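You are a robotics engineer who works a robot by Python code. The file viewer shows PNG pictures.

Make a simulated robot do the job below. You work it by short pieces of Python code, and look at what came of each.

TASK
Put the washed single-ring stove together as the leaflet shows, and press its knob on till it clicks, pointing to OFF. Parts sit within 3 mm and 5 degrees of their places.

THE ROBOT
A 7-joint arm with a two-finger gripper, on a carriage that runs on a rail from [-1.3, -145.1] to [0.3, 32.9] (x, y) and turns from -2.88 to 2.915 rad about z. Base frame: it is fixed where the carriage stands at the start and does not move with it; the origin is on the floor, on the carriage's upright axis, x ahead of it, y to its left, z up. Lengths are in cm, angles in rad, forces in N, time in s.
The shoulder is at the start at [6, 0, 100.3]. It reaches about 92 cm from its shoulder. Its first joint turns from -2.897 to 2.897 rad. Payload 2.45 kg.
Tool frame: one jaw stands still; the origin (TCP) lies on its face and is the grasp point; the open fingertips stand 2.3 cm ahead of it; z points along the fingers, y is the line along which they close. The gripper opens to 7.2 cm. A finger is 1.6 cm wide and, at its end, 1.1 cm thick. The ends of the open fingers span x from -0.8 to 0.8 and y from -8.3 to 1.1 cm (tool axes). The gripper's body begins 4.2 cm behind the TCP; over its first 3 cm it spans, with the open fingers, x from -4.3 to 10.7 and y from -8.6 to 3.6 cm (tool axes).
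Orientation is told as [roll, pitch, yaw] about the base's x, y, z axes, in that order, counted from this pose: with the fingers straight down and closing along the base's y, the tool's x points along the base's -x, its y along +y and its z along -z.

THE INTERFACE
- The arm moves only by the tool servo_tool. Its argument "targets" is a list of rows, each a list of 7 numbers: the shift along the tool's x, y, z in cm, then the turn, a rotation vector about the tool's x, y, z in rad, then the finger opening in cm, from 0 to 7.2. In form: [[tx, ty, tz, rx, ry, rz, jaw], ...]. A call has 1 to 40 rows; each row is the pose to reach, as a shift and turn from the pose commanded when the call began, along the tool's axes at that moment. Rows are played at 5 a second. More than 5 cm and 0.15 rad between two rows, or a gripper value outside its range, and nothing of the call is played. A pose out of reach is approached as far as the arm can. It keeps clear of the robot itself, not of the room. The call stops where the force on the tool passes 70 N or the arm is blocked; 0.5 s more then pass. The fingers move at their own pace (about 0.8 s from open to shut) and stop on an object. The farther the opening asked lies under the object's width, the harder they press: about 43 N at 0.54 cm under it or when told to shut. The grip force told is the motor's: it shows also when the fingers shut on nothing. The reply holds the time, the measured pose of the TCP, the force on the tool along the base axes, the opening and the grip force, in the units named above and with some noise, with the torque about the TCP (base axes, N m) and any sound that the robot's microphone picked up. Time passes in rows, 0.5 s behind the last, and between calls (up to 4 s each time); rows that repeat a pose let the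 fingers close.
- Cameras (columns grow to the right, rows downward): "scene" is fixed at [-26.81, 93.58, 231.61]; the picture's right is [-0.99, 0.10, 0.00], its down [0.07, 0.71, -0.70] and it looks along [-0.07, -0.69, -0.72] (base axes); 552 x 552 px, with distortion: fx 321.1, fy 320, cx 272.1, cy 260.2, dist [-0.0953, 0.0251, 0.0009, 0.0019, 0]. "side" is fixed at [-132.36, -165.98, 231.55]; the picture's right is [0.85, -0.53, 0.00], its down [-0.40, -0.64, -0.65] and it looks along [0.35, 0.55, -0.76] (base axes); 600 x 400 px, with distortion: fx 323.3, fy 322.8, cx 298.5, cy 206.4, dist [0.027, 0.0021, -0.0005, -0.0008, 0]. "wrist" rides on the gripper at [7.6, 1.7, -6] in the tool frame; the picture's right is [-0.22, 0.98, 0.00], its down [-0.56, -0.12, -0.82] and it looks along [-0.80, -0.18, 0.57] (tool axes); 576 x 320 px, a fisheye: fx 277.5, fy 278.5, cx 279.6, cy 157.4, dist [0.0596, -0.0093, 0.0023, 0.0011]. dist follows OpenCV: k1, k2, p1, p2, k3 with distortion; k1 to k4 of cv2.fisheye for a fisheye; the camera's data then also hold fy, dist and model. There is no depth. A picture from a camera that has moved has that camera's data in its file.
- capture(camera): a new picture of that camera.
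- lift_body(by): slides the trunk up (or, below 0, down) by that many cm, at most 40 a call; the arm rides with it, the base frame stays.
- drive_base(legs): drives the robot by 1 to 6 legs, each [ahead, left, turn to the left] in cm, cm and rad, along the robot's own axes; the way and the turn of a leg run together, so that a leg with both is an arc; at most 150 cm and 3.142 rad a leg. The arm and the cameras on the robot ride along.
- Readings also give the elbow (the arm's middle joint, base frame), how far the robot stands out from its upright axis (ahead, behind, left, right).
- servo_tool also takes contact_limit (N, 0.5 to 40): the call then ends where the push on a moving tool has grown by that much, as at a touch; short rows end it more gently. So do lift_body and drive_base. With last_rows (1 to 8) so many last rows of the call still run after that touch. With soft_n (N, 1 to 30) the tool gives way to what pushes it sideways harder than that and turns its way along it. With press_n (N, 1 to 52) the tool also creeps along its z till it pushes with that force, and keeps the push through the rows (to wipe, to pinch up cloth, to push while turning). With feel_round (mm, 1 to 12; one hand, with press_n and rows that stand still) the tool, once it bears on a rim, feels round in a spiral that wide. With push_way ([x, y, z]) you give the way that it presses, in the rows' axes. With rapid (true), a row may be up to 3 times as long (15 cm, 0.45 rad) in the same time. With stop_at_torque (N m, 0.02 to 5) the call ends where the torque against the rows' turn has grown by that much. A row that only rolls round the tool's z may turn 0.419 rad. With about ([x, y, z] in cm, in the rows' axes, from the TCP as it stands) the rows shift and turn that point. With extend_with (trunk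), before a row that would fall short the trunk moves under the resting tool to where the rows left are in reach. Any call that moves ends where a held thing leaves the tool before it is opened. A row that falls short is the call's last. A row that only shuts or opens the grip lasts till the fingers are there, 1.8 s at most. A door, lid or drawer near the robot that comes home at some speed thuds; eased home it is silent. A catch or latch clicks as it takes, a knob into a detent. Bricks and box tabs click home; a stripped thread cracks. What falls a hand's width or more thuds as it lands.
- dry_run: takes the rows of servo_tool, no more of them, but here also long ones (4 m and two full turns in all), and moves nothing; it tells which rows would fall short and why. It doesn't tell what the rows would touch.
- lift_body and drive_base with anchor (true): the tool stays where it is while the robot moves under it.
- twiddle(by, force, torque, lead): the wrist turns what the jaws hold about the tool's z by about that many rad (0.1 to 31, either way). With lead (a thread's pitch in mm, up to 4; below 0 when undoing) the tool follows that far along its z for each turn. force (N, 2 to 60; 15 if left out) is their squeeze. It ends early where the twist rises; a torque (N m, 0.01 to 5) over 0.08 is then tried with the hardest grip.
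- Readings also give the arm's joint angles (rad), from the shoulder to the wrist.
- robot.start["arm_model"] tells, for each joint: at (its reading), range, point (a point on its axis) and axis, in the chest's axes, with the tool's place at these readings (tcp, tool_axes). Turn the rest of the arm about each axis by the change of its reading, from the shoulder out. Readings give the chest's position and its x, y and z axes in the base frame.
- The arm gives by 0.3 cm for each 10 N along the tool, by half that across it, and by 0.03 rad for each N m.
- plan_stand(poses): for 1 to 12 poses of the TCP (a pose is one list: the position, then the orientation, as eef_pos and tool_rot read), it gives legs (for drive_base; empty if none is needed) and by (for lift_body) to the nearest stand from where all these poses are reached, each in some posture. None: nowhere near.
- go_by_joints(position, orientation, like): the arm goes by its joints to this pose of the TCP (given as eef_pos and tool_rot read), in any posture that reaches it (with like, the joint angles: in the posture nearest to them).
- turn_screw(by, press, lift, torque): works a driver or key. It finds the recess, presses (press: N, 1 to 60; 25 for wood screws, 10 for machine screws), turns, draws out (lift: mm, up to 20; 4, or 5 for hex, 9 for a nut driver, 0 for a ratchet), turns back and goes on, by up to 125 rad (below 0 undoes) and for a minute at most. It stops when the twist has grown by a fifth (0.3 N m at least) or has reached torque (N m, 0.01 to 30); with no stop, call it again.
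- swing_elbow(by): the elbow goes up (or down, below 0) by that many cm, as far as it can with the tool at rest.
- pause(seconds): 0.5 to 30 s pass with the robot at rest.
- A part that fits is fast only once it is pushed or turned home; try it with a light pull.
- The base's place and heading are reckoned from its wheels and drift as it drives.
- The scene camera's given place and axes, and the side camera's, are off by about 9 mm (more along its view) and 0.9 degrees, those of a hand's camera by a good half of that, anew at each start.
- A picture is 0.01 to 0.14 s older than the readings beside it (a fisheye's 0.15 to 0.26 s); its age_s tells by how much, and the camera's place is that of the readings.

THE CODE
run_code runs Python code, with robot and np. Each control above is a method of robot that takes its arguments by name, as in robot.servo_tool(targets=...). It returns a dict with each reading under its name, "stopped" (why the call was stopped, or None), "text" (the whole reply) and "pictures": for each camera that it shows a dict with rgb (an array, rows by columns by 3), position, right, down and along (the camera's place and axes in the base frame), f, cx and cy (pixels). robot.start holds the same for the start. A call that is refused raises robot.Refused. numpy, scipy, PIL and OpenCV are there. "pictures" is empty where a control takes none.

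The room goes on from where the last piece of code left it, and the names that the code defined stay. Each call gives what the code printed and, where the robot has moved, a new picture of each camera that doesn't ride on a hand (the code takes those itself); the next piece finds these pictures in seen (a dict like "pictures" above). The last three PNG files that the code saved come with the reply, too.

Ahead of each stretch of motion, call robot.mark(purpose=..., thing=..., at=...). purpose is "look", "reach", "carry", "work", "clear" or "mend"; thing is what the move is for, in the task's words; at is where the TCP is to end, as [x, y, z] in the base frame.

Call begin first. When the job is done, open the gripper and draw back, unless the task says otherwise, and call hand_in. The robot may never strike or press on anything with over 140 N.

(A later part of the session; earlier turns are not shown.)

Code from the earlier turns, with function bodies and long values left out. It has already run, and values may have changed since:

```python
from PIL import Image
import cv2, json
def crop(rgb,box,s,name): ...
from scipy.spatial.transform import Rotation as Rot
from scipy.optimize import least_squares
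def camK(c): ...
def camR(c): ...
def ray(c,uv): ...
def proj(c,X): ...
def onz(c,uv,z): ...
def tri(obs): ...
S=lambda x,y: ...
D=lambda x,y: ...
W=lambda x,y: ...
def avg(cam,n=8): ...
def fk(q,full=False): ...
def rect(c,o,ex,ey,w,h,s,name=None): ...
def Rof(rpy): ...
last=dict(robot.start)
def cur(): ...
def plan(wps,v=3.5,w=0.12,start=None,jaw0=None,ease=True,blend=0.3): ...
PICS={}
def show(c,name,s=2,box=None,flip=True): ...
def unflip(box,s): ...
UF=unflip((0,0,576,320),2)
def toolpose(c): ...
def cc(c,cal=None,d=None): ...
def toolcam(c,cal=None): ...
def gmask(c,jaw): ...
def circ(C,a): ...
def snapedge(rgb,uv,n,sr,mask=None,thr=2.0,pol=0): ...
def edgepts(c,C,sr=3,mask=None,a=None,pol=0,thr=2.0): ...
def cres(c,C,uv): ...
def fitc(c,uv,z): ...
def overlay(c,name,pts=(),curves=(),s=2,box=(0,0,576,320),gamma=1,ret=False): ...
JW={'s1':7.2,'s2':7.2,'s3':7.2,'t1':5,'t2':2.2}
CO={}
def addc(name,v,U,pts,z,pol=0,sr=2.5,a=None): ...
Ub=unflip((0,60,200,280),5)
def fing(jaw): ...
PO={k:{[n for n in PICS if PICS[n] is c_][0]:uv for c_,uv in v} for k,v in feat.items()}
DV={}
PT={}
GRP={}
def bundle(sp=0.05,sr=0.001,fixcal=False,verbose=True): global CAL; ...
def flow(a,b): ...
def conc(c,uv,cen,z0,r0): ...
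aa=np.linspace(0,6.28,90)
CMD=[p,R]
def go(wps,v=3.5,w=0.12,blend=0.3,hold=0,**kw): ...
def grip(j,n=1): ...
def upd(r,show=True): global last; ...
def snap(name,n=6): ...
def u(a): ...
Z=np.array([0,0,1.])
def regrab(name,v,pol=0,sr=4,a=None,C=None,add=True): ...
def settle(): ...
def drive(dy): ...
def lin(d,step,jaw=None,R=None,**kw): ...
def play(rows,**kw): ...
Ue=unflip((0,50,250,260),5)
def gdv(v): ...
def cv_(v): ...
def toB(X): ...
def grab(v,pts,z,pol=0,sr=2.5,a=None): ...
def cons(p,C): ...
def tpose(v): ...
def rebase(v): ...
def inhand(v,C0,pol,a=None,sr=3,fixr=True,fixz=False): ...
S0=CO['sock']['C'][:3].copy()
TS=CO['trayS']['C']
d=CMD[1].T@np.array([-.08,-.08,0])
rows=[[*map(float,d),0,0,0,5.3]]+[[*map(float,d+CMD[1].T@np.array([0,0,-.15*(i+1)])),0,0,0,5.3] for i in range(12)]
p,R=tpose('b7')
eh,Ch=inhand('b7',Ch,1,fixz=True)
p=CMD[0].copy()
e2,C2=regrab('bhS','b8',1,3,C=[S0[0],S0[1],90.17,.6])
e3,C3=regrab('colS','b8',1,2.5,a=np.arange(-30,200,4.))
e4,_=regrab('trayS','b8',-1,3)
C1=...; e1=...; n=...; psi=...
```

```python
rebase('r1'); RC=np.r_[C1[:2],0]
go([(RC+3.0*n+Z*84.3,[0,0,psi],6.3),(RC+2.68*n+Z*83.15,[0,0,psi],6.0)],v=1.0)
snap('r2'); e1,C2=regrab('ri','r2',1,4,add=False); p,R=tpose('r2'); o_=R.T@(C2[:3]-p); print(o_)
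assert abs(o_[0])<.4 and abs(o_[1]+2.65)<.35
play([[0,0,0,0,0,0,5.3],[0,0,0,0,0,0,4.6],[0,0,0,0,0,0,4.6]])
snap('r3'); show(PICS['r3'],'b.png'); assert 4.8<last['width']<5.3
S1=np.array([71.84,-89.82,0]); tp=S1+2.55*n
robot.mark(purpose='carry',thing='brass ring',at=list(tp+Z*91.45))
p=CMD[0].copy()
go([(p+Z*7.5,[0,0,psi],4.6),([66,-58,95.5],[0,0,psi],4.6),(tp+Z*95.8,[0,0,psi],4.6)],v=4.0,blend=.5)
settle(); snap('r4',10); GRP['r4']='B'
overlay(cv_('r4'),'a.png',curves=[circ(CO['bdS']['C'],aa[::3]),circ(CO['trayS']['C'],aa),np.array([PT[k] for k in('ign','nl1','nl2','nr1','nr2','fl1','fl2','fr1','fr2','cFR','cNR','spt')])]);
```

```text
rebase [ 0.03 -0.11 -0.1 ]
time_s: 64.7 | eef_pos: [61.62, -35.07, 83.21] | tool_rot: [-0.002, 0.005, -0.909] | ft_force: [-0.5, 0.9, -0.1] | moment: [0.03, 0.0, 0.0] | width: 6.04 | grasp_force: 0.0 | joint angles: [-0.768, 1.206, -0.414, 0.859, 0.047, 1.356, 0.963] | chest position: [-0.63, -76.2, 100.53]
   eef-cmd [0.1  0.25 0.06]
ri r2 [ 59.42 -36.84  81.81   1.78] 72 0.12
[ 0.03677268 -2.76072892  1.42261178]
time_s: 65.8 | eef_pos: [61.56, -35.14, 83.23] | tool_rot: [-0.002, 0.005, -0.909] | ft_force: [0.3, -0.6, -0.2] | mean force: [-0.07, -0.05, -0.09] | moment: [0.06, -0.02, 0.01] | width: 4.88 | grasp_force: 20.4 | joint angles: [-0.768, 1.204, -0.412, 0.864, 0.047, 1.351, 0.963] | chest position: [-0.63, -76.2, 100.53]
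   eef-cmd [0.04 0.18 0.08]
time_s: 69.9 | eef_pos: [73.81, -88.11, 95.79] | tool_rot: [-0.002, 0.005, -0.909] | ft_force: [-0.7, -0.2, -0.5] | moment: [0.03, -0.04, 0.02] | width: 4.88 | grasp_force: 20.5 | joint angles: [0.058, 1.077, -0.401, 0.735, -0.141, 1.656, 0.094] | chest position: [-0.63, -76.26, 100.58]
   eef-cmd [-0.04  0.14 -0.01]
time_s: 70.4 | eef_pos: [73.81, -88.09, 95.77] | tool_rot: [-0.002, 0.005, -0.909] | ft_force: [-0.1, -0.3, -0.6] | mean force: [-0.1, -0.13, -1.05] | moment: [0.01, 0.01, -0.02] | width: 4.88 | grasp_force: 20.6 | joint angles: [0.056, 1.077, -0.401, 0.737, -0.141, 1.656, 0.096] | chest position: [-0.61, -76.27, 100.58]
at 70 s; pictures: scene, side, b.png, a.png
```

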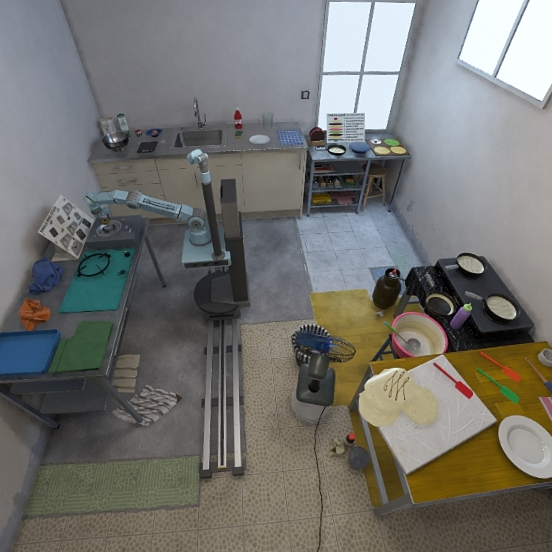

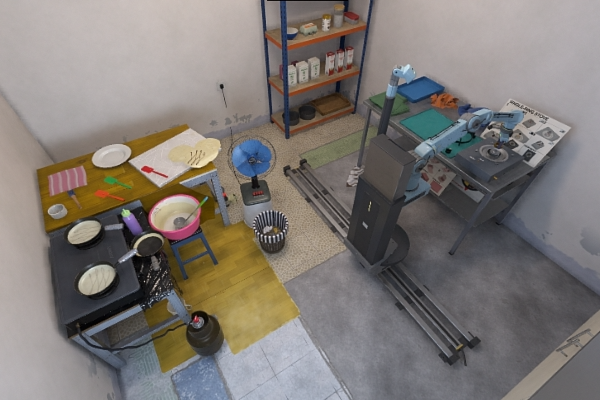

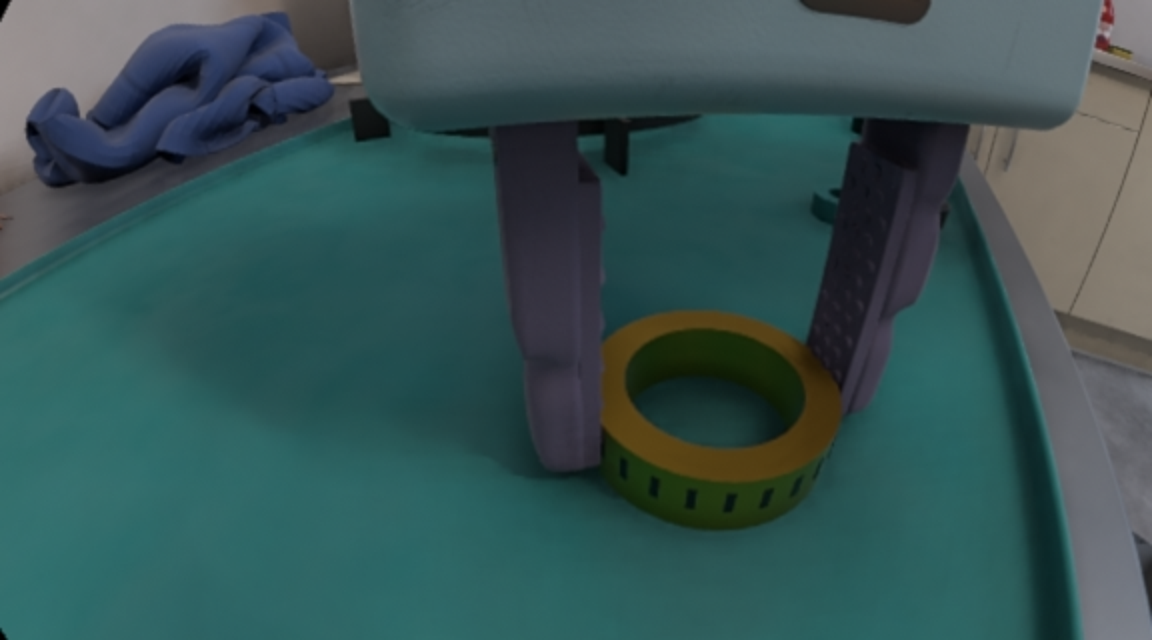

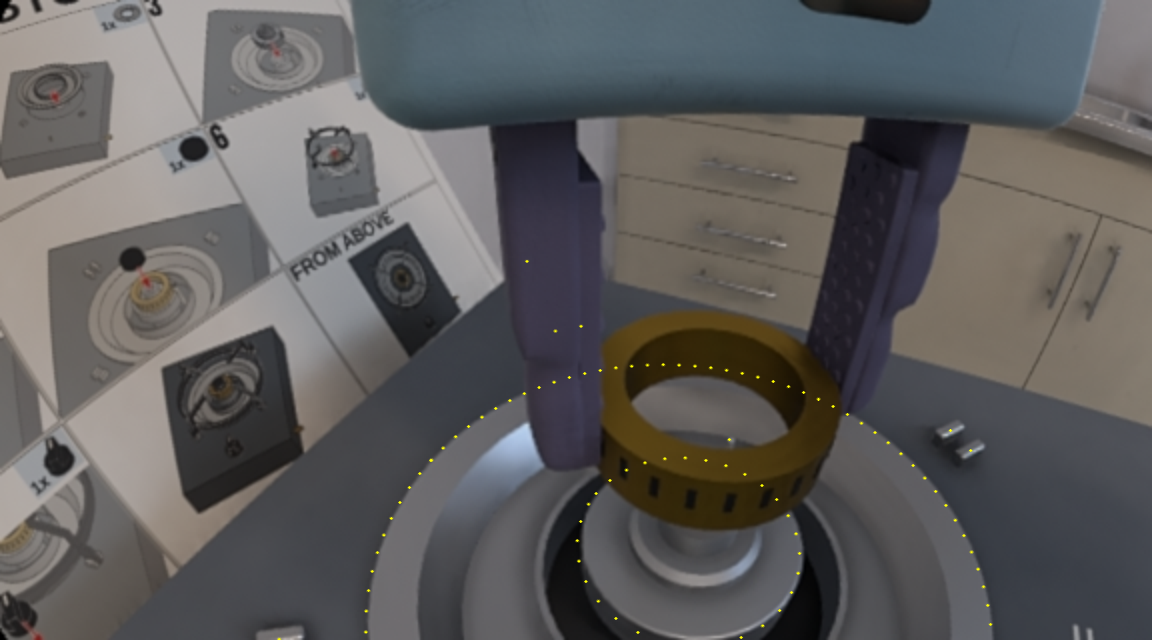

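```python
eh,Ch=inhand('r3',[0,-2.45,1.42,1.78],1,fixz=True); eo,Cho=inhand('r3',[0,-2.45,1.42,2.55],-1,fixz=True,a=np.r_[np.arange(-60,40,4.)])
eh,Ch4=inhand('r4',[0,-2.45,1.42,1.78],0,fixz=True); eo4,Cho=inhand('r4',[0,-2.45,1.42,2.55],0,fixz=True,a=np.r_[np.arange(-60,40,4.),np.arange(140,250,4.)])
tc=toolcam(PICS['r4']); eb=edgepts(tc,[Ch[0],Ch[1],2.75,2.52],4,gmask(tc,4.9),np.arange(-40,70,4.),1); print('bottom',least_squares(lambda x:cres(tc,[Ch[0],Ch[1],x[0],x[1]],eb),[2.7,2.5],loss='soft_l1',f_scale=.3).x)
e1,C1=regrab('bdS','r4',-1,3,a=np.r_[np.arange(0,200,4.)]);e3,C3=regrab('colS','r4',1,2.5,a=np.r_[np.arange(-10,60,3.),np.arange(160,230,3.)]);e4,_=regrab('trayS','r4',-1,3,a=np.r_[np.arange(-30,60,3.),np.arange(160,235,3.)])
PO['nr1']['r4']=UF(950,428);PO['nr2']['r4']=UF(971,448);PO['ign']['r4']=UF(733,437)
PO['fr1']['b8']=UF(375,325);PO['fr2']['b8']=UF(396,315);PO['nr1']['b8']=UF(724,281);PO['nr2']['b8']=UF(746,288);PO['nl2']['b8']=UF(947,562);PO['nl1']['b8']=UF(941,593);PO['spt']['b8']=UF(982,353);PO['cFR']['b8']=UF(302,285);PO['cNR']['b8']=UF(877,235)
del CO['bhS']
bundle(sp=.1,sr=.002,verbose=False)
p,R=tpose('r4'); print(p+R@np.array([Ch[0],Ch[1],2.7]))
overlay(cv_('r4'),'a.png',[e1,e3,eh,eo4,eb],s=6,box=(130,0,320,180),gamma=.7);
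```

```text
inhand [-0.05  -2.471  1.42   1.81 ] 59 0.14
inhand [-0.19  -2.507  1.42   2.71 ] 17 0.11
inhand [-0.041 -2.466  1.42   1.818] 57 0.14
inhand [-0.055 -2.533  1.42   2.585] 42 0.43
bottom [2.86251267 2.52803625]
bdS r4 [ 71.8  -89.95  88.75   2.99] 39 0.19
colS r4 [ 71.61 -89.8   87.81   4.17] 43 0.13
trayS r4 [ 71.62 -89.8   87.67   8.98] 39 0.1
cal [-0.1171 -0.007   0.3397 -0.002  -0.0128 -0.0041] [ 0.07  -0.007] sd [0.0398 0.024  0.0569 0.0009 0.001  0.0014] {'B': array([ 0.10859609,  0.00821124, -0.00019334])}
{'cal': 0.92, 'd': 0.94, 'g': 0.63, 'f': 1.09, 'ign': 0.7, 'ignb': 0.28, 'nl1': 0.54, 'nl2': 0.43, 'nr1': 0.53, 'nr2': 0.71, 'fl1': 0.26, 'fl2': 0.8, 'fr1': 0.74, 'fr2': 1.02, 'cFR': 1.01, 'cFL': 0.52, 'cNLb': 0.13, 'kw1': 0.43, 'kw2': 0.43, 'spb': 0.47, 'lfBL': 1.05, 'lfk': 0.35, 'lfr': 0.33, 'g1': 0.18, 'g2': 0.46, 'g3': 0.92, 'cNL': 0.74, 'gf': 0.38, 'spt': 0.53, 'cNR': 0.54, 'n1': 0.69, 'n2': 0.98, 'n3': 0.52, 'n4': 0.06, 'well:s1': 0.23, 'well:s2': 0.34, 'well:t1': 0.26, 'sock:s2': 0.14, 'sock:t1': 0.51, 'sock:p1': 0.14, 'sock:p2': 0.15, 'sock:p4': 0.2, 'sock:b5': 0.12, 'socki:s2': 0.28, 'socki:p1': 0.1, 'socki:p2': 0.17, 'socki:b5': 0.12, 'trayo:t1': 0.21, 'trayo:t2': 0.15, 'trayi:t1': 0.26, 'trayi:t2': 0.14, 'trayi2:t3': 0.19, 'trayo2:t3': 0.16, 'trayi3:t4': 0.13, 'trayo3:t4': 0.12, 'trayS:p4': 0.17, 'trayS:b5': 0.14, 'trayS:b6': 0.18, 'trayS:b8': 0.13, 'trayS:r4': 0.13, 'bd:b1': 0.19, 'bd:b2': 0.22, 'bh:b1': 0.1, 'bh:b2': 0.12, 'bh:b3': 0.13, 'ro:b1': 0.16, 'ro:b2': 0.26, 'ri:b1': 0.15, 'ri:b2': 0.13, 'ri:b3': 0.16, 'colS:p4': 0.12, 'colS:b5': 0.24, 'colS:b6': 0.15, 'colS:b8': 0.14, 'colS:r4': 0.19, 'bdS:b8': 0.3, 'bdS:r4': 0.24, 'con': 0.42}
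well [ 71.77 -89.81  87.41   7.99]
sock [ 71.78 -89.81  87.38   1.91]
socki [ 71.78 -89.81  87.38   1.33]
trayo [ 74.91 -35.01  81.94   8.98]
trayi [ 74.9  -35.    82.09   4.16]
trayi2 [ 71.97 -32.35  82.09   4.16]
trayo2 [ 71.98 -32.35  81.93   8.98]
trayi3 [ 71.47 -31.84  82.09   4.17]
trayo3 [ 71.49 -31.85  81.93   8.98]
trayS [ 71.65 -89.71  87.66   8.98]
bd [ 54.73 -29.37  83.19   2.97]
bh [ 54.74 -29.37  84.61   0.6 ]
ro [ 59.35 -36.93  81.82   2.57]
ri [ 59.35 -36.93  81.81   1.79]
colS [ 71.64 -89.72  87.81   4.17]
bdS [ 71.83 -89.9   88.67   3.01]
[ 72.0170769  -89.63637799  93.0480083 ]
at 70 s; pictures: a.png
```

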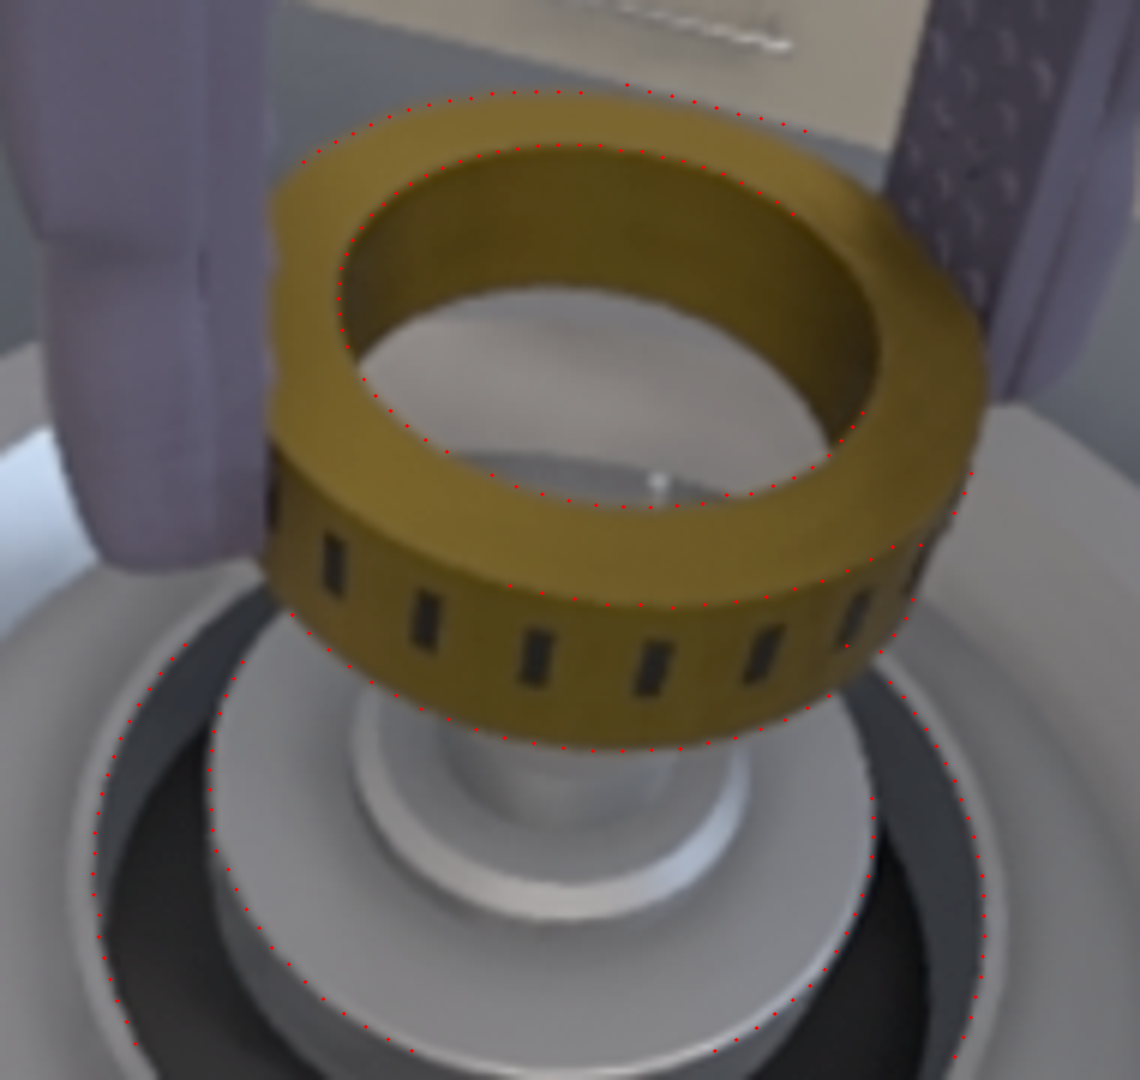

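```python
offr=np.array([0,-2.445,2.8]); S1=np.array([71.81,-89.85,0]); dl=S1-(p+R@offr); print(dl)
rebase('r4'); q=CMD[0]+[dl[0],dl[1],0]
go([([q[0],q[1],94],CMD[1],4.6),([q[0],q[1],92.5],CMD[1],4.6)],v=1.0)
settle(); snap('r5'); GRP['r5']='B'
e2,C2=regrab('bhS','r5',1,3,C=[S1[0],S1[1],90.15,.6],add=False);e3,C3=regrab('colS','r5',1,2.5,a=np.arange(30,220,3.),add=False)
p,R=tpose('r5'); print(p+R@offr)
overlay(cv_('r5'),'a.png',[e2,e3],s=6,box=(110,0,320,180),gamma=.7);
```

```text
[ -0.19655663  -0.26912063 -92.94818883]
rebase [ 0.1   0.16 -0.06]
time_s: 71.8 | eef_pos: [73.65, -88.29, 92.66] | tool_rot: [-0.003, 0.006, -0.909] | ft_force: [-0.6, -0.9, -0.2] | moment: [0.02, 0.0, 0.01] | width: 4.88 | grasp_force: 21.5 | joint angles: [0.054, 1.093, -0.389, 0.805, -0.098, 1.552, 0.124] | chest position: [-0.62, -76.28, 100.58]
   eef-cmd [-0.11  0.07  0.16]
time_s: 72.3 | eef_pos: [73.67, -88.29, 92.71] | tool_rot: [-0.003, 0.006, -0.909] | ft_force: [-0.2, -0.3, -1.4] | mean force: [-0.14, -0.42, -0.76] | moment: [0.04, -0.04, 0.0] | width: 4.88 | grasp_force: 20.2 | joint angles: [0.054, 1.091, -0.389, 0.803, -0.099, 1.552, 0.124] | chest position: [-0.62, -76.27, 100.58]
bhS r5 [ 71.83 -89.93  90.15   0.61] 72 0.11
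colS r5 [ 71.64 -89.76  87.81   4.2 ] 42 0.13
[ 71.79124435 -89.82458286  89.8558631 ]
at 72 s; pictures: scene, side, a.png
```

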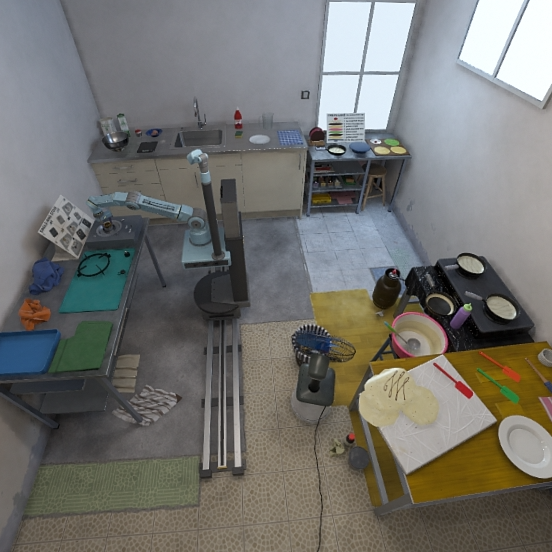

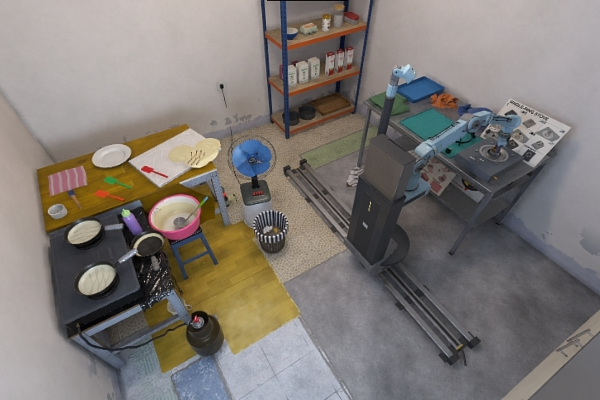

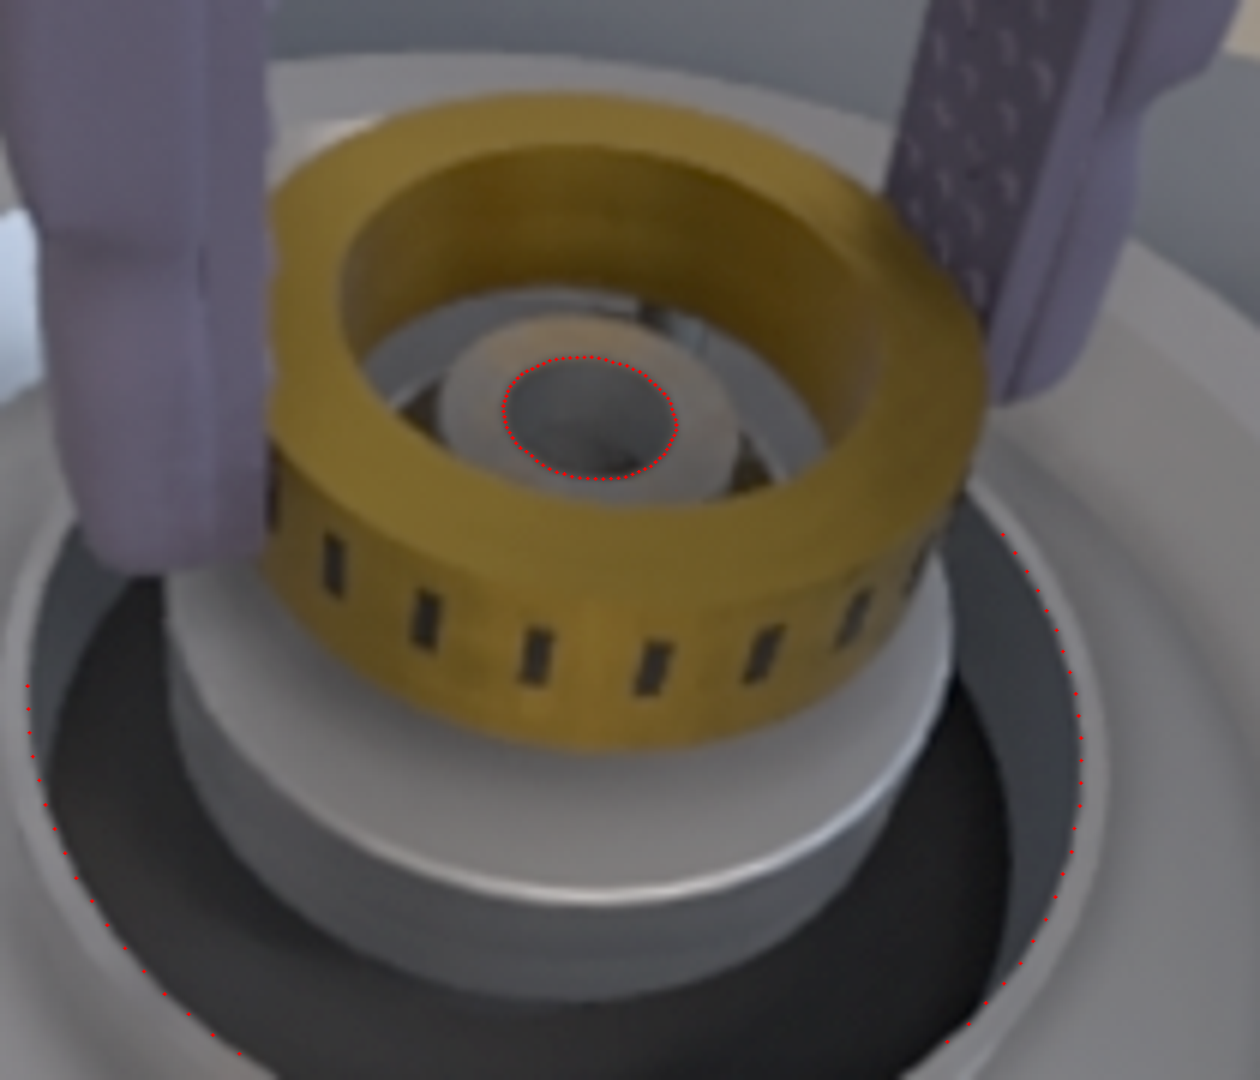

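```python
lin([0.02,-0.04,-1.35],0.17,contact_limit=5)
snap('r6'); GRP['r6']='B'
e2,C2=regrab('bhS','r6',1,3,C=[S1[0],S1[1],90.15,.6],add=False)
p,R=tpose('r6'); print(p+R@offr)
overlay(cv_('r6'),'a.png',[e2],s=6,box=(110,0,320,190),gamma=.7);
```

```text
time_s: 74.6 | eef_pos: [73.66, -88.18, 91.68] | tool_rot: [-0.005, 0.006, -0.909] | ft_force: [0.4, -0.6, 0.3] | moment: [-0.01, -0.03, 0.01] | width: 4.88 | grasp_force: 20.4 | joint angles: [0.052, 1.101, -0.386, 0.817, -0.089, 1.524, 0.133] | chest position: [-0.62, -76.27, 100.57] | stopped in row 8: the force on the tool changed by as much as was asked; the commanded pose now lies on the row's line, as far along as the tool got
   eef-cmd [-0.11  0.2   0.06]
bhS r6 [ 71.79 -89.85  90.15   0.61] 72 0.09
[ 71.75972893 -89.79604849  88.78467989]
at 75 s; pictures: scene, side, a.png
```

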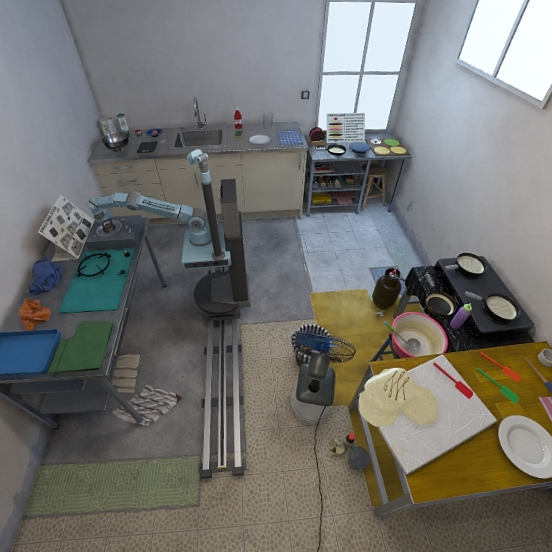

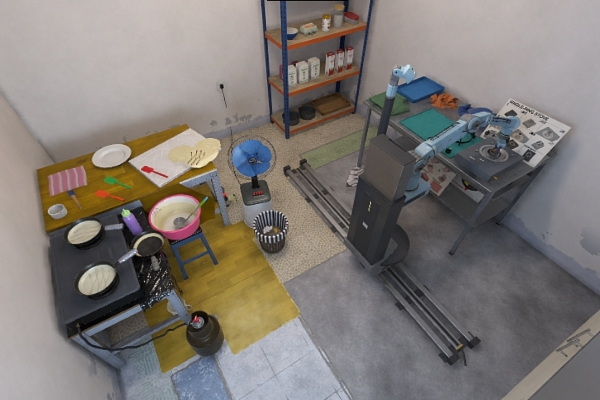

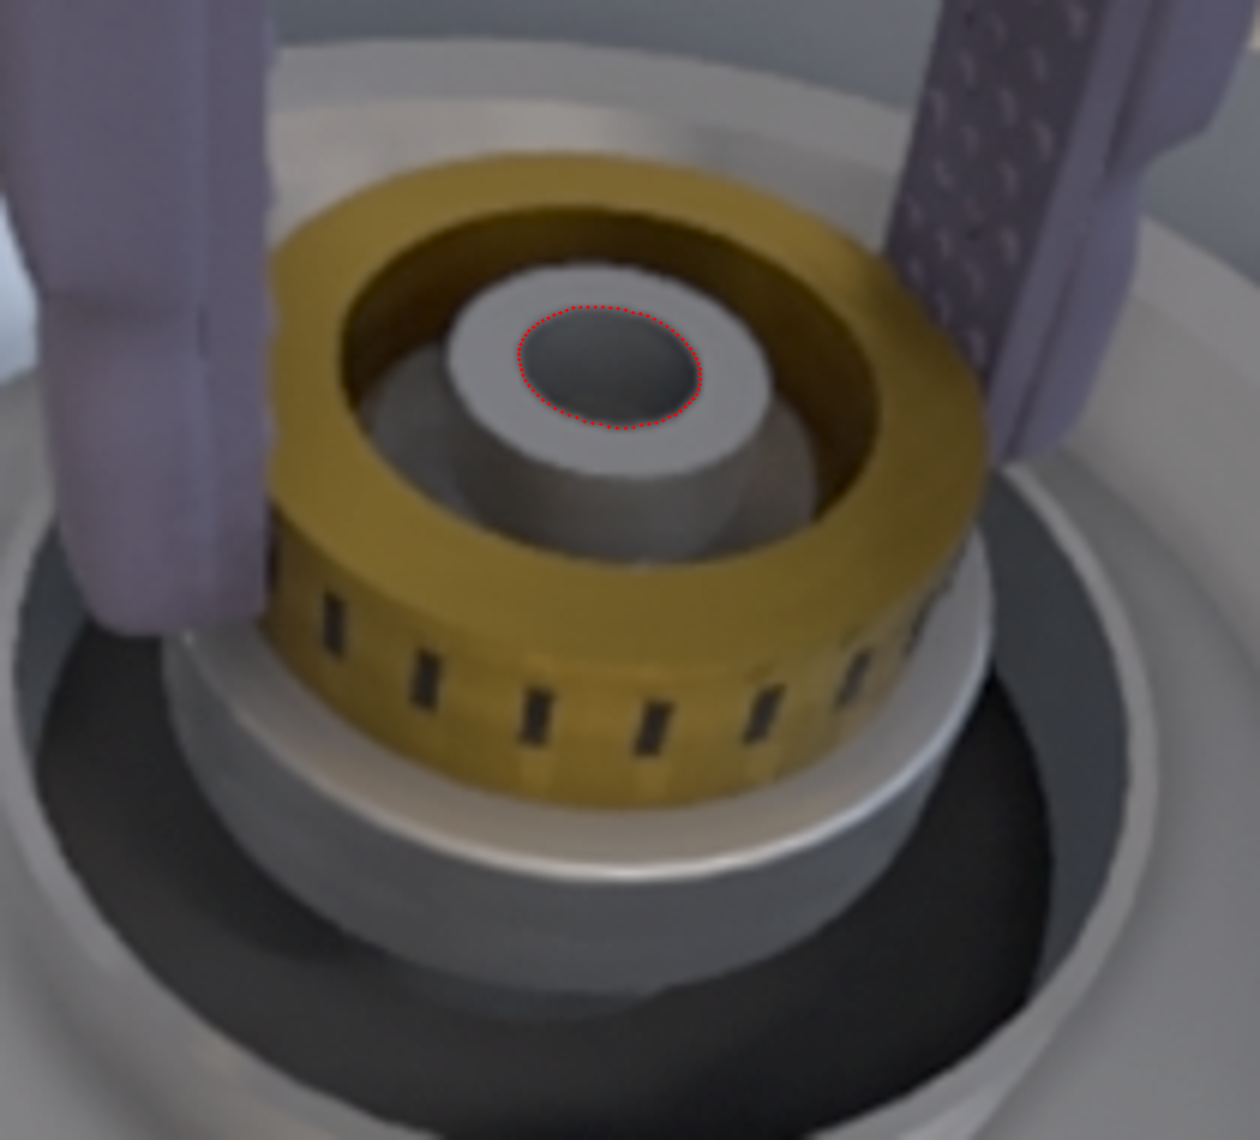

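```python
def tile(vs,X,half=36,s=9,gamma=.55,name='a.png',curves=(),cols=2,pts=None):
    ims=[];Us=[]
    for v in vs:
        c=cv_(v); m=proj(c,X)[0].round().astype(int); x0=int(np.clip(m[0]-half,0,576-2*half)); y0=int(np.clip(m[1]-half,0,320-2*half)); bx=(x0,y0,x0+2*half,y0+2*half)
        ims.append(overlay(c,None,pts[v] if pts else (),curves,s=s,box=bx,gamma=gamma)); i=len(ims)-1; w=2*half*s
        Us.append((lambda bx,i:lambda x,y:unflip(bx,s)(x-(i%cols)*w,y-(i//cols)*w))(bx,i))
    while len(ims)%cols: ims.append(ims[0]*0)
    Image.fromarray(np.vstack([np.hstack(ims[i:i+cols]) for i in range(0,len(ims),cols)])).save(name); return Us
DV['t6']=np.zeros(6)
print(tri([(cv_('t2'),Ub(674,885)),(cv_('b1'),Ue(697,855))]),tri([(cv_('t2'),Ub(532,870)),(cv_('b1'),Ue(596,776))]))
X=tri([(cv_('t2'),Ub(674,885)),(cv_('b1'),Ue(697,855))])[0]
Us=tile(['t2','b1','t6','b4'],X-Z*.6,curves=[circ(np.r_[X,1.6],aa[::2])])
```

```text
(array([ 54.98, -51.09,  81.82]), [array([ 0. , -0.1]), array([-0. ,  0.1])]) (array([ 57.7 , -50.82,  81.31]), [array([-0. ,  0.3]), array([ 0.2, -0.2])])
at 75 s; pictures: a.png
```

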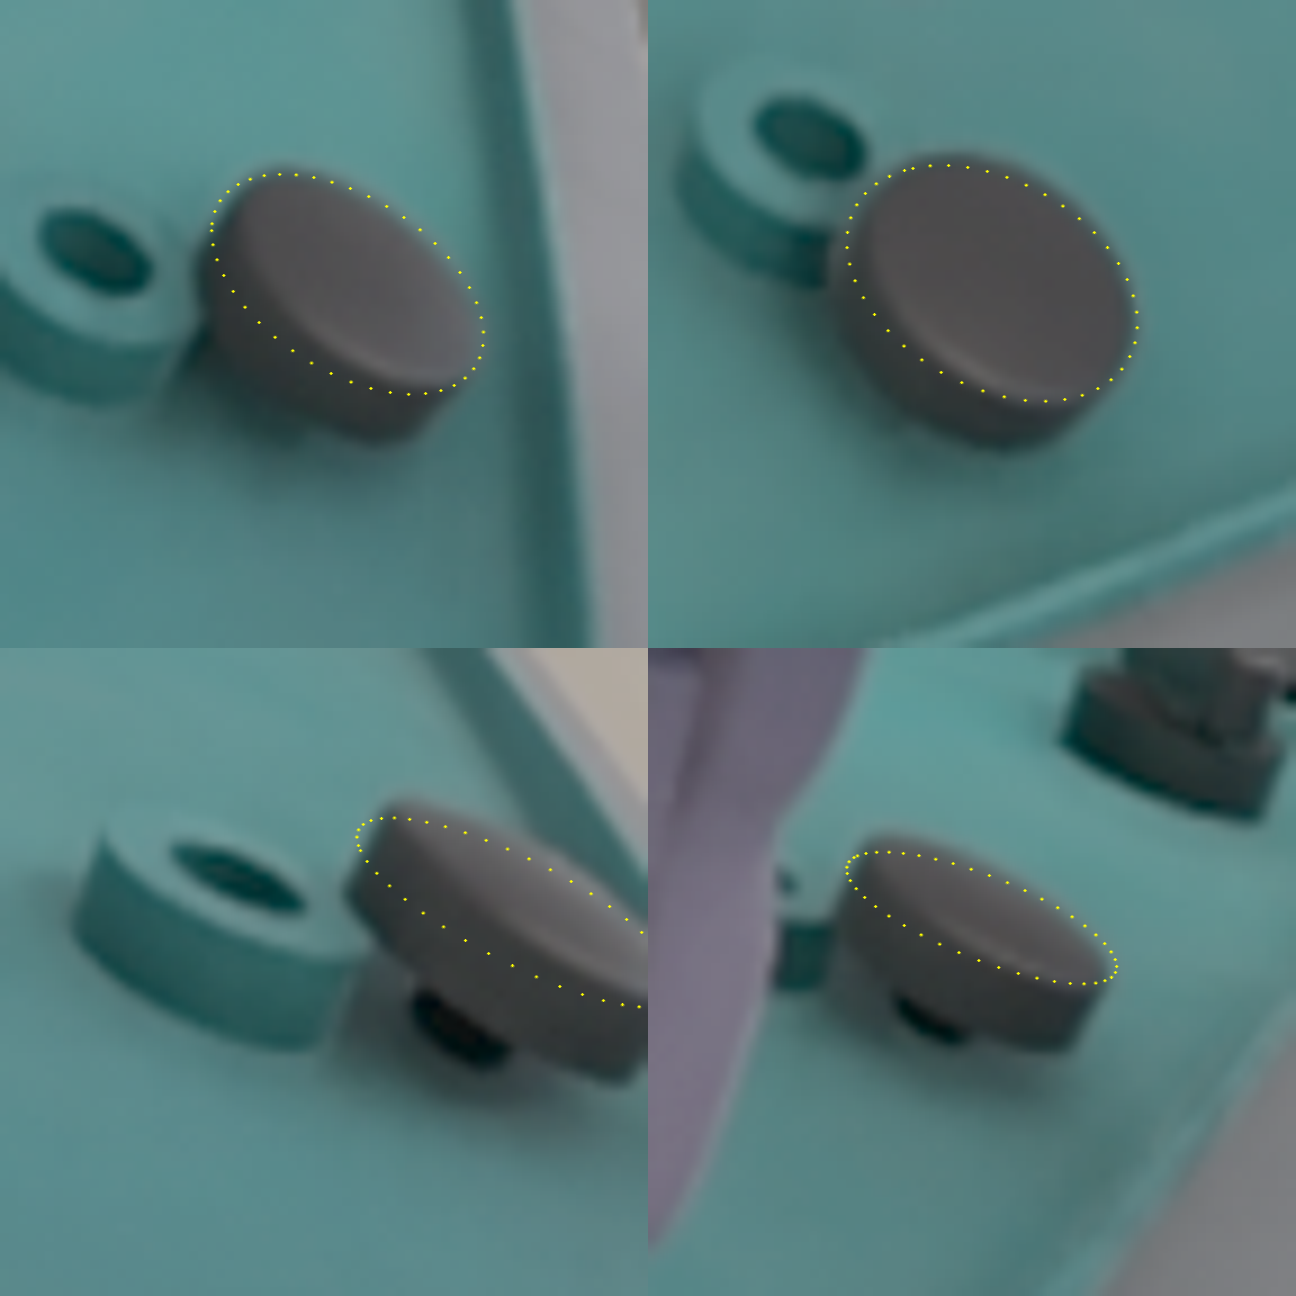

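```python
robot.mark(purpose='clear',thing='brass ring',at=[73,-86,96])
play([[0,0.1,0,0,0,0,5.8],[0,0.3,0,0,0,0,5.8],[0,0.35,-0.15,0,0,0,5.8]])
p=CMD[0].copy()
robot.mark(purpose='reach',thing='burner cap',at=[54.6,-49.4,83.6])
go([(p+Z*5,CMD[1],5.8),([61,-66,95.5],[0,0,-.35],5),([52.5,-49,87.5],[0,0,.1],4.4)],v=4,blend=.4)
settle(); snap('c1',12); GRP['c1']='B'; show(PICS['c1'],'b.png')
Us=tile(['c1','t4'],X-Z*.6,half=50,s=7,curves=[circ(np.r_[X,1.6],aa[::2])])
```

```text
time_s: 75.4 | eef_pos: [73.92, -88.06, 91.72] | tool_rot: [-0.005, 0.006, -0.909] | ft_force: [-0.6, -0.1, 0.0] | moment: [0.0, 0.0, 0.02] | width: 5.79 | grasp_force: 0.1 | joint angles: [0.054, 1.108, -0.386, 0.794, -0.094, 1.541, 0.131] | chest position: [-0.63, -76.27, 100.58]
   eef-cmd [-0.12  0.11 -0.05]
time_s: 78.9 | eef_pos: [52.38, -48.95, 87.48] | tool_rot: [0.0, 0.002, 0.103] | ft_force: [1.1, 0.9, 0.4] | moment: [0.0, 0.0, 0.02] | width: 4.45 | grasp_force: 0.0 | joint angles: [-0.593, 0.749, -0.12, 1.686, -0.089, 0.834, 0.098] | chest position: [-0.62, -76.27, 100.58]
   eef-cmd [-0.12  0.05 -0.02]
time_s: 79.4 | eef_pos: [52.4, -48.98, 87.5] | tool_rot: [0.002, 0.002, 0.103] | ft_force: [0.0, 0.6, 0.5] | mean force: [-0.2, -0.12, 0.05] | moment: [-0.01, 0.0, -0.01] | width: 4.45 | grasp_force: 0.0 | joint angles: [-0.593, 0.749, -0.12, 1.686, -0.089, 0.836, 0.098] | chest position: [-0.62, -76.27, 100.58]
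at 79 s; pictures: scene, side, b.png, a.png
```

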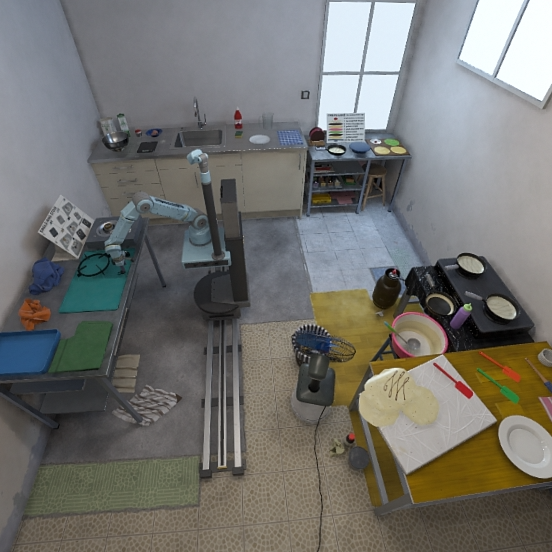

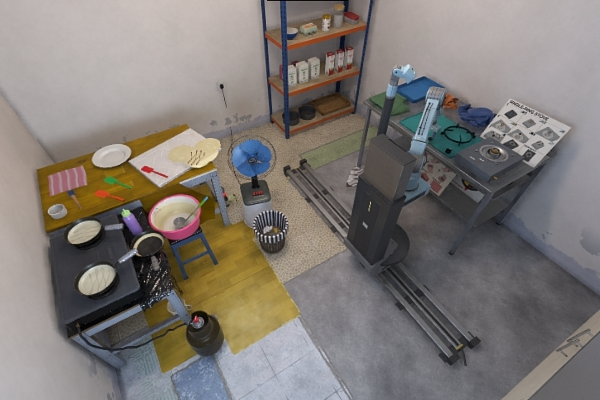

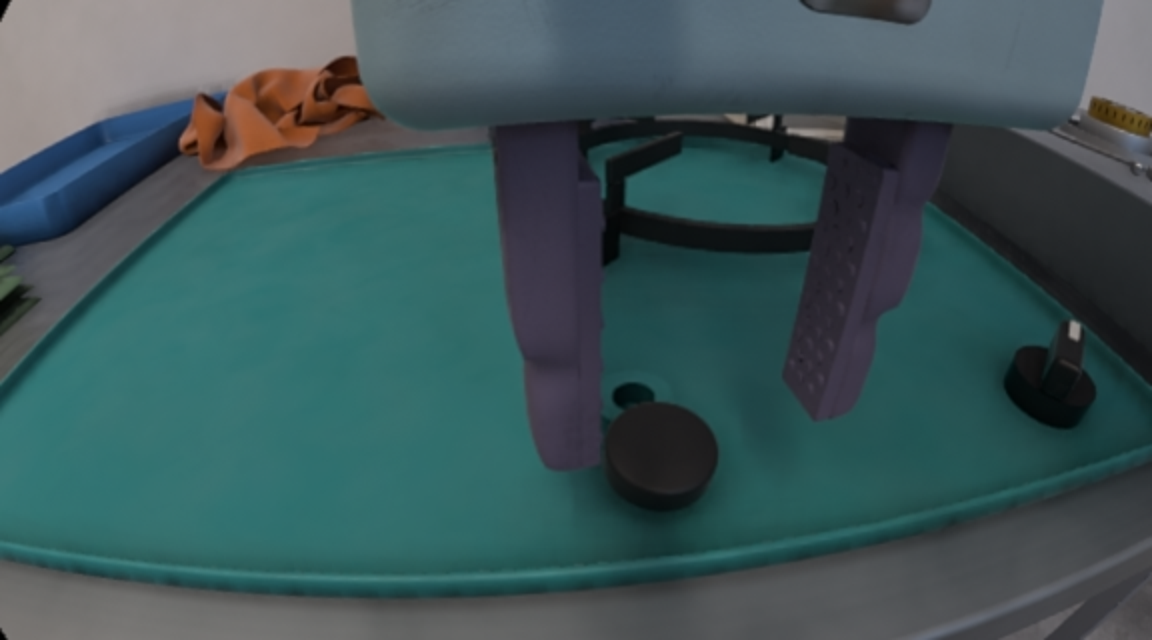

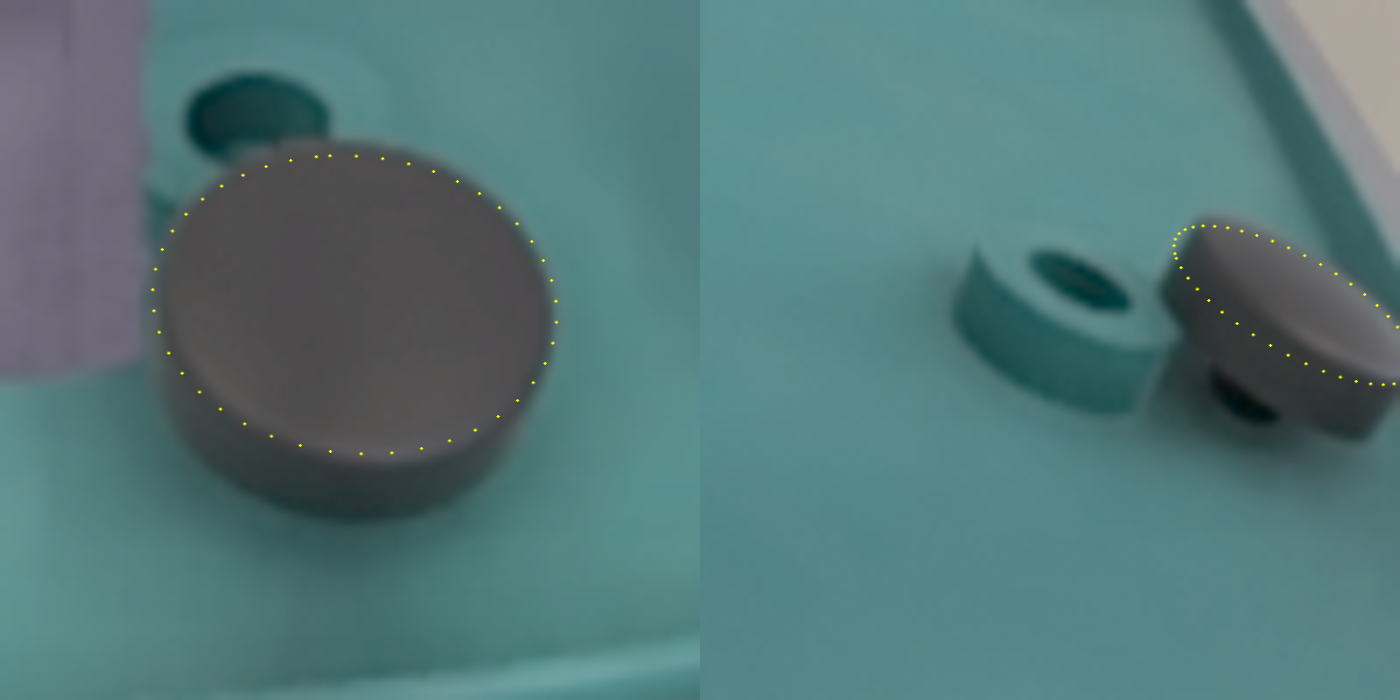

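```python
from scipy.spatial import ConvexHull
def cylpts(x,n=90):
    Rm=Rot.from_rotvec([x[3],x[4],0]).as_matrix(); a=np.linspace(0,2*np.pi,n,endpoint=False)
    L=np.vstack([circ([0,0,0,x[5]],a),circ([0,0,-x[6],x[5]],a)]); return x[:3]+L@Rm.T
def hullres(uvm,e):
    H=ConvexHull(uvm).equations; return (e@H[:,:2].T+H[:,2]).max(1)
def hulledges(c,uvm,sr,mask,pol=1,thr=1.5):
    h=uvm[ConvexHull(uvm).vertices]; h=np.vstack([h,h[:1]]); s=np.r_[0,np.cumsum(np.linalg.norm(np.diff(h,axis=0),axis=1))]; t=np.linspace(0,s[-1],60,endpoint=False)
    f=lambda t:np.c_[np.interp(t%s[-1],s,h[:,0]),np.interp(t%s[-1],s,h[:,1])]
    p=f(t); d=f(t+.7)-f(t-.7); n=np.c_[d[:,1],-d[:,0]]; n/=np.linalg.norm(n,axis=1)[:,None]; n*=np.sign(((p-p.mean(0))*n).sum(1))[:,None]
    g=cv2.cvtColor(c['rgb'],cv2.COLOR_RGB2GRAY)
    return snapedge(np.dstack([g]*3),p,n,sr,mask,thr,pol)
vs=['c1','t2','b1','t4','t6','b4']; cams={v:cv_(v) for v in vs}; x=np.r_[X,0,-.1,1.55,.75,np.zeros(2*len(vs))]
for sr in(2.5,1.5,1.25):
    E={v:hulledges(cams[v],proj(cams[v],cylpts(x))+x[7+2*i:9+2*i],sr,gmask(cams[v],JW[v])) for i,v in enumerate(vs)}
    s=least_squares(lambda x:np.concatenate([hullres(proj(cams[v],cylpts(x))+x[7+2*i:9+2*i],E[v])/.4 for i,v in enumerate(vs)]+[x[7:]/.8]),x,loss='soft_l1',x_scale='jac'); x=s.x
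    print(x.round(3),np.median(abs(s.fun))*.4)
CAP=x[:7].copy()
tile(vs,X-Z*.5,half=36,s=6,cols=3,curves=[cylpts(x,30)],pts={v:[E[v]] for v in vs});
```

```text
[ 54.857 -51.097  81.886  -0.007  -0.146   1.562   0.776   0.53    0.041   0.746  -0.049   0.333   0.446   0.722  -0.405   0.192   0.047   0.99
   0.096] 0.18344814729213255
[ 54.86  -51.092  81.915   0.018  -0.146   1.562   0.799   0.286  -0.167   0.658  -0.051   0.224   0.351   0.688  -0.3     0.159   0.075   0.844
   0.114] 0.16200988913240622
[ 54.866 -51.093  81.916   0.024  -0.145   1.561   0.806   0.188  -0.225   0.556  -0.04    0.205   0.326   0.577  -0.254   0.084   0.091   0.744
   0.157] 0.14715761049919251
at 79 s; pictures: a.png
```

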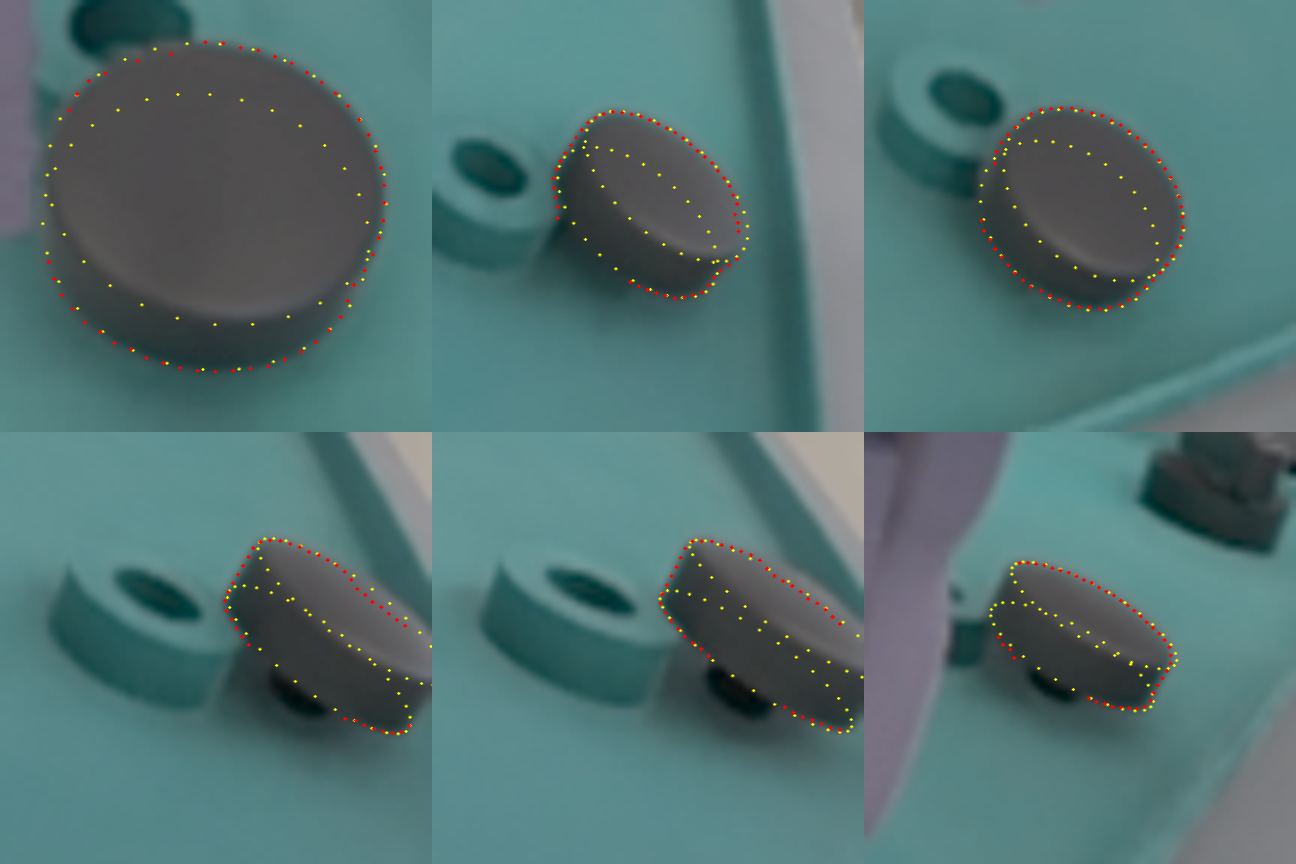

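```python
rebase('c1'); Rg=Rot.from_rotvec([.02,-.145,0]).as_matrix()@Rof([0,0,.1])
P_=lambda y,z:CAP[:3]+Rg@np.array([0,y,-z])
go([(P_(2.1,3.6),Rg,4.2),(P_(1.78,1.68),Rg,4.0)],v=1.2,w=.06,blend=.4)
settle(); snap('c2',10); GRP['c2']='B'
def fitcap(c,x0,jaw,free,sig,srs=(3,1.5,1.25),pol=1):
    x=np.array(x0,float); m=gmask(c,jaw)
    for sr in srs:
        e=hulledges(c,proj(c,cylpts(x)),sr,m,pol)
        def f(y):
            xx=x.copy(); xx[free]=y; return np.r_[hullres(proj(c,cylpts(xx)),e)/.4,(y-np.array(x0)[free])/sig]
        s=least_squares(f,x[free],loss='soft_l1',x_scale='jac'); x[free]=s.x
    print('cap',x.round(3),len(e),np.median(abs(s.fun))*.4); return e,x
e,x=fitcap(cv_('c2'),CAP,JW['c2'],[0,1,2],np.array([.5,.5,.08])); p,R=tpose('c2'); oc=R.T@(x[:3]-p); print(oc)
overlay(cv_('c2'),'a.png',[e],s=6,box=(110,40,320,200),gamma=.6);
```

```text
rebase [-0.09  0.06 -0.02]
time_s: 81.0 | eef_pos: [54.51, -49.38, 83.59] | tool_rot: [0.008, -0.141, 0.098] | ft_force: [-0.1, 0.0, 0.5] | moment: [0.0, 0.01, 0.01] | width: 4.16 | grasp_force: 0.0 | joint angles: [-0.6, 0.806, -0.143, 1.728, -0.03, 0.559, 0.182] | chest position: [-0.61, -76.27, 100.58]
   eef-cmd [ 0.06 -0.03  0.  ]
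time_s: 81.5 | eef_pos: [54.5, -49.36, 83.62] | tool_rot: [0.008, -0.141, 0.098] | ft_force: [0.7, 0.2, 0.3] | mean force: [0.0, -0.05, -0.28] | moment: [-0.01, 0.0, 0.01] | width: 4.16 | grasp_force: 0.0 | joint angles: [-0.6, 0.806, -0.143, 1.728, -0.03, 0.559, 0.182] | chest position: [-0.62, -76.27, 100.58]
cap [ 54.835 -51.104  81.94    0.024  -0.145   1.561   0.806] 43 0.14954542872520893
[ 0.15490556 -1.69140573  1.69927202]
at 82 s; pictures: scene, side, a.png
```

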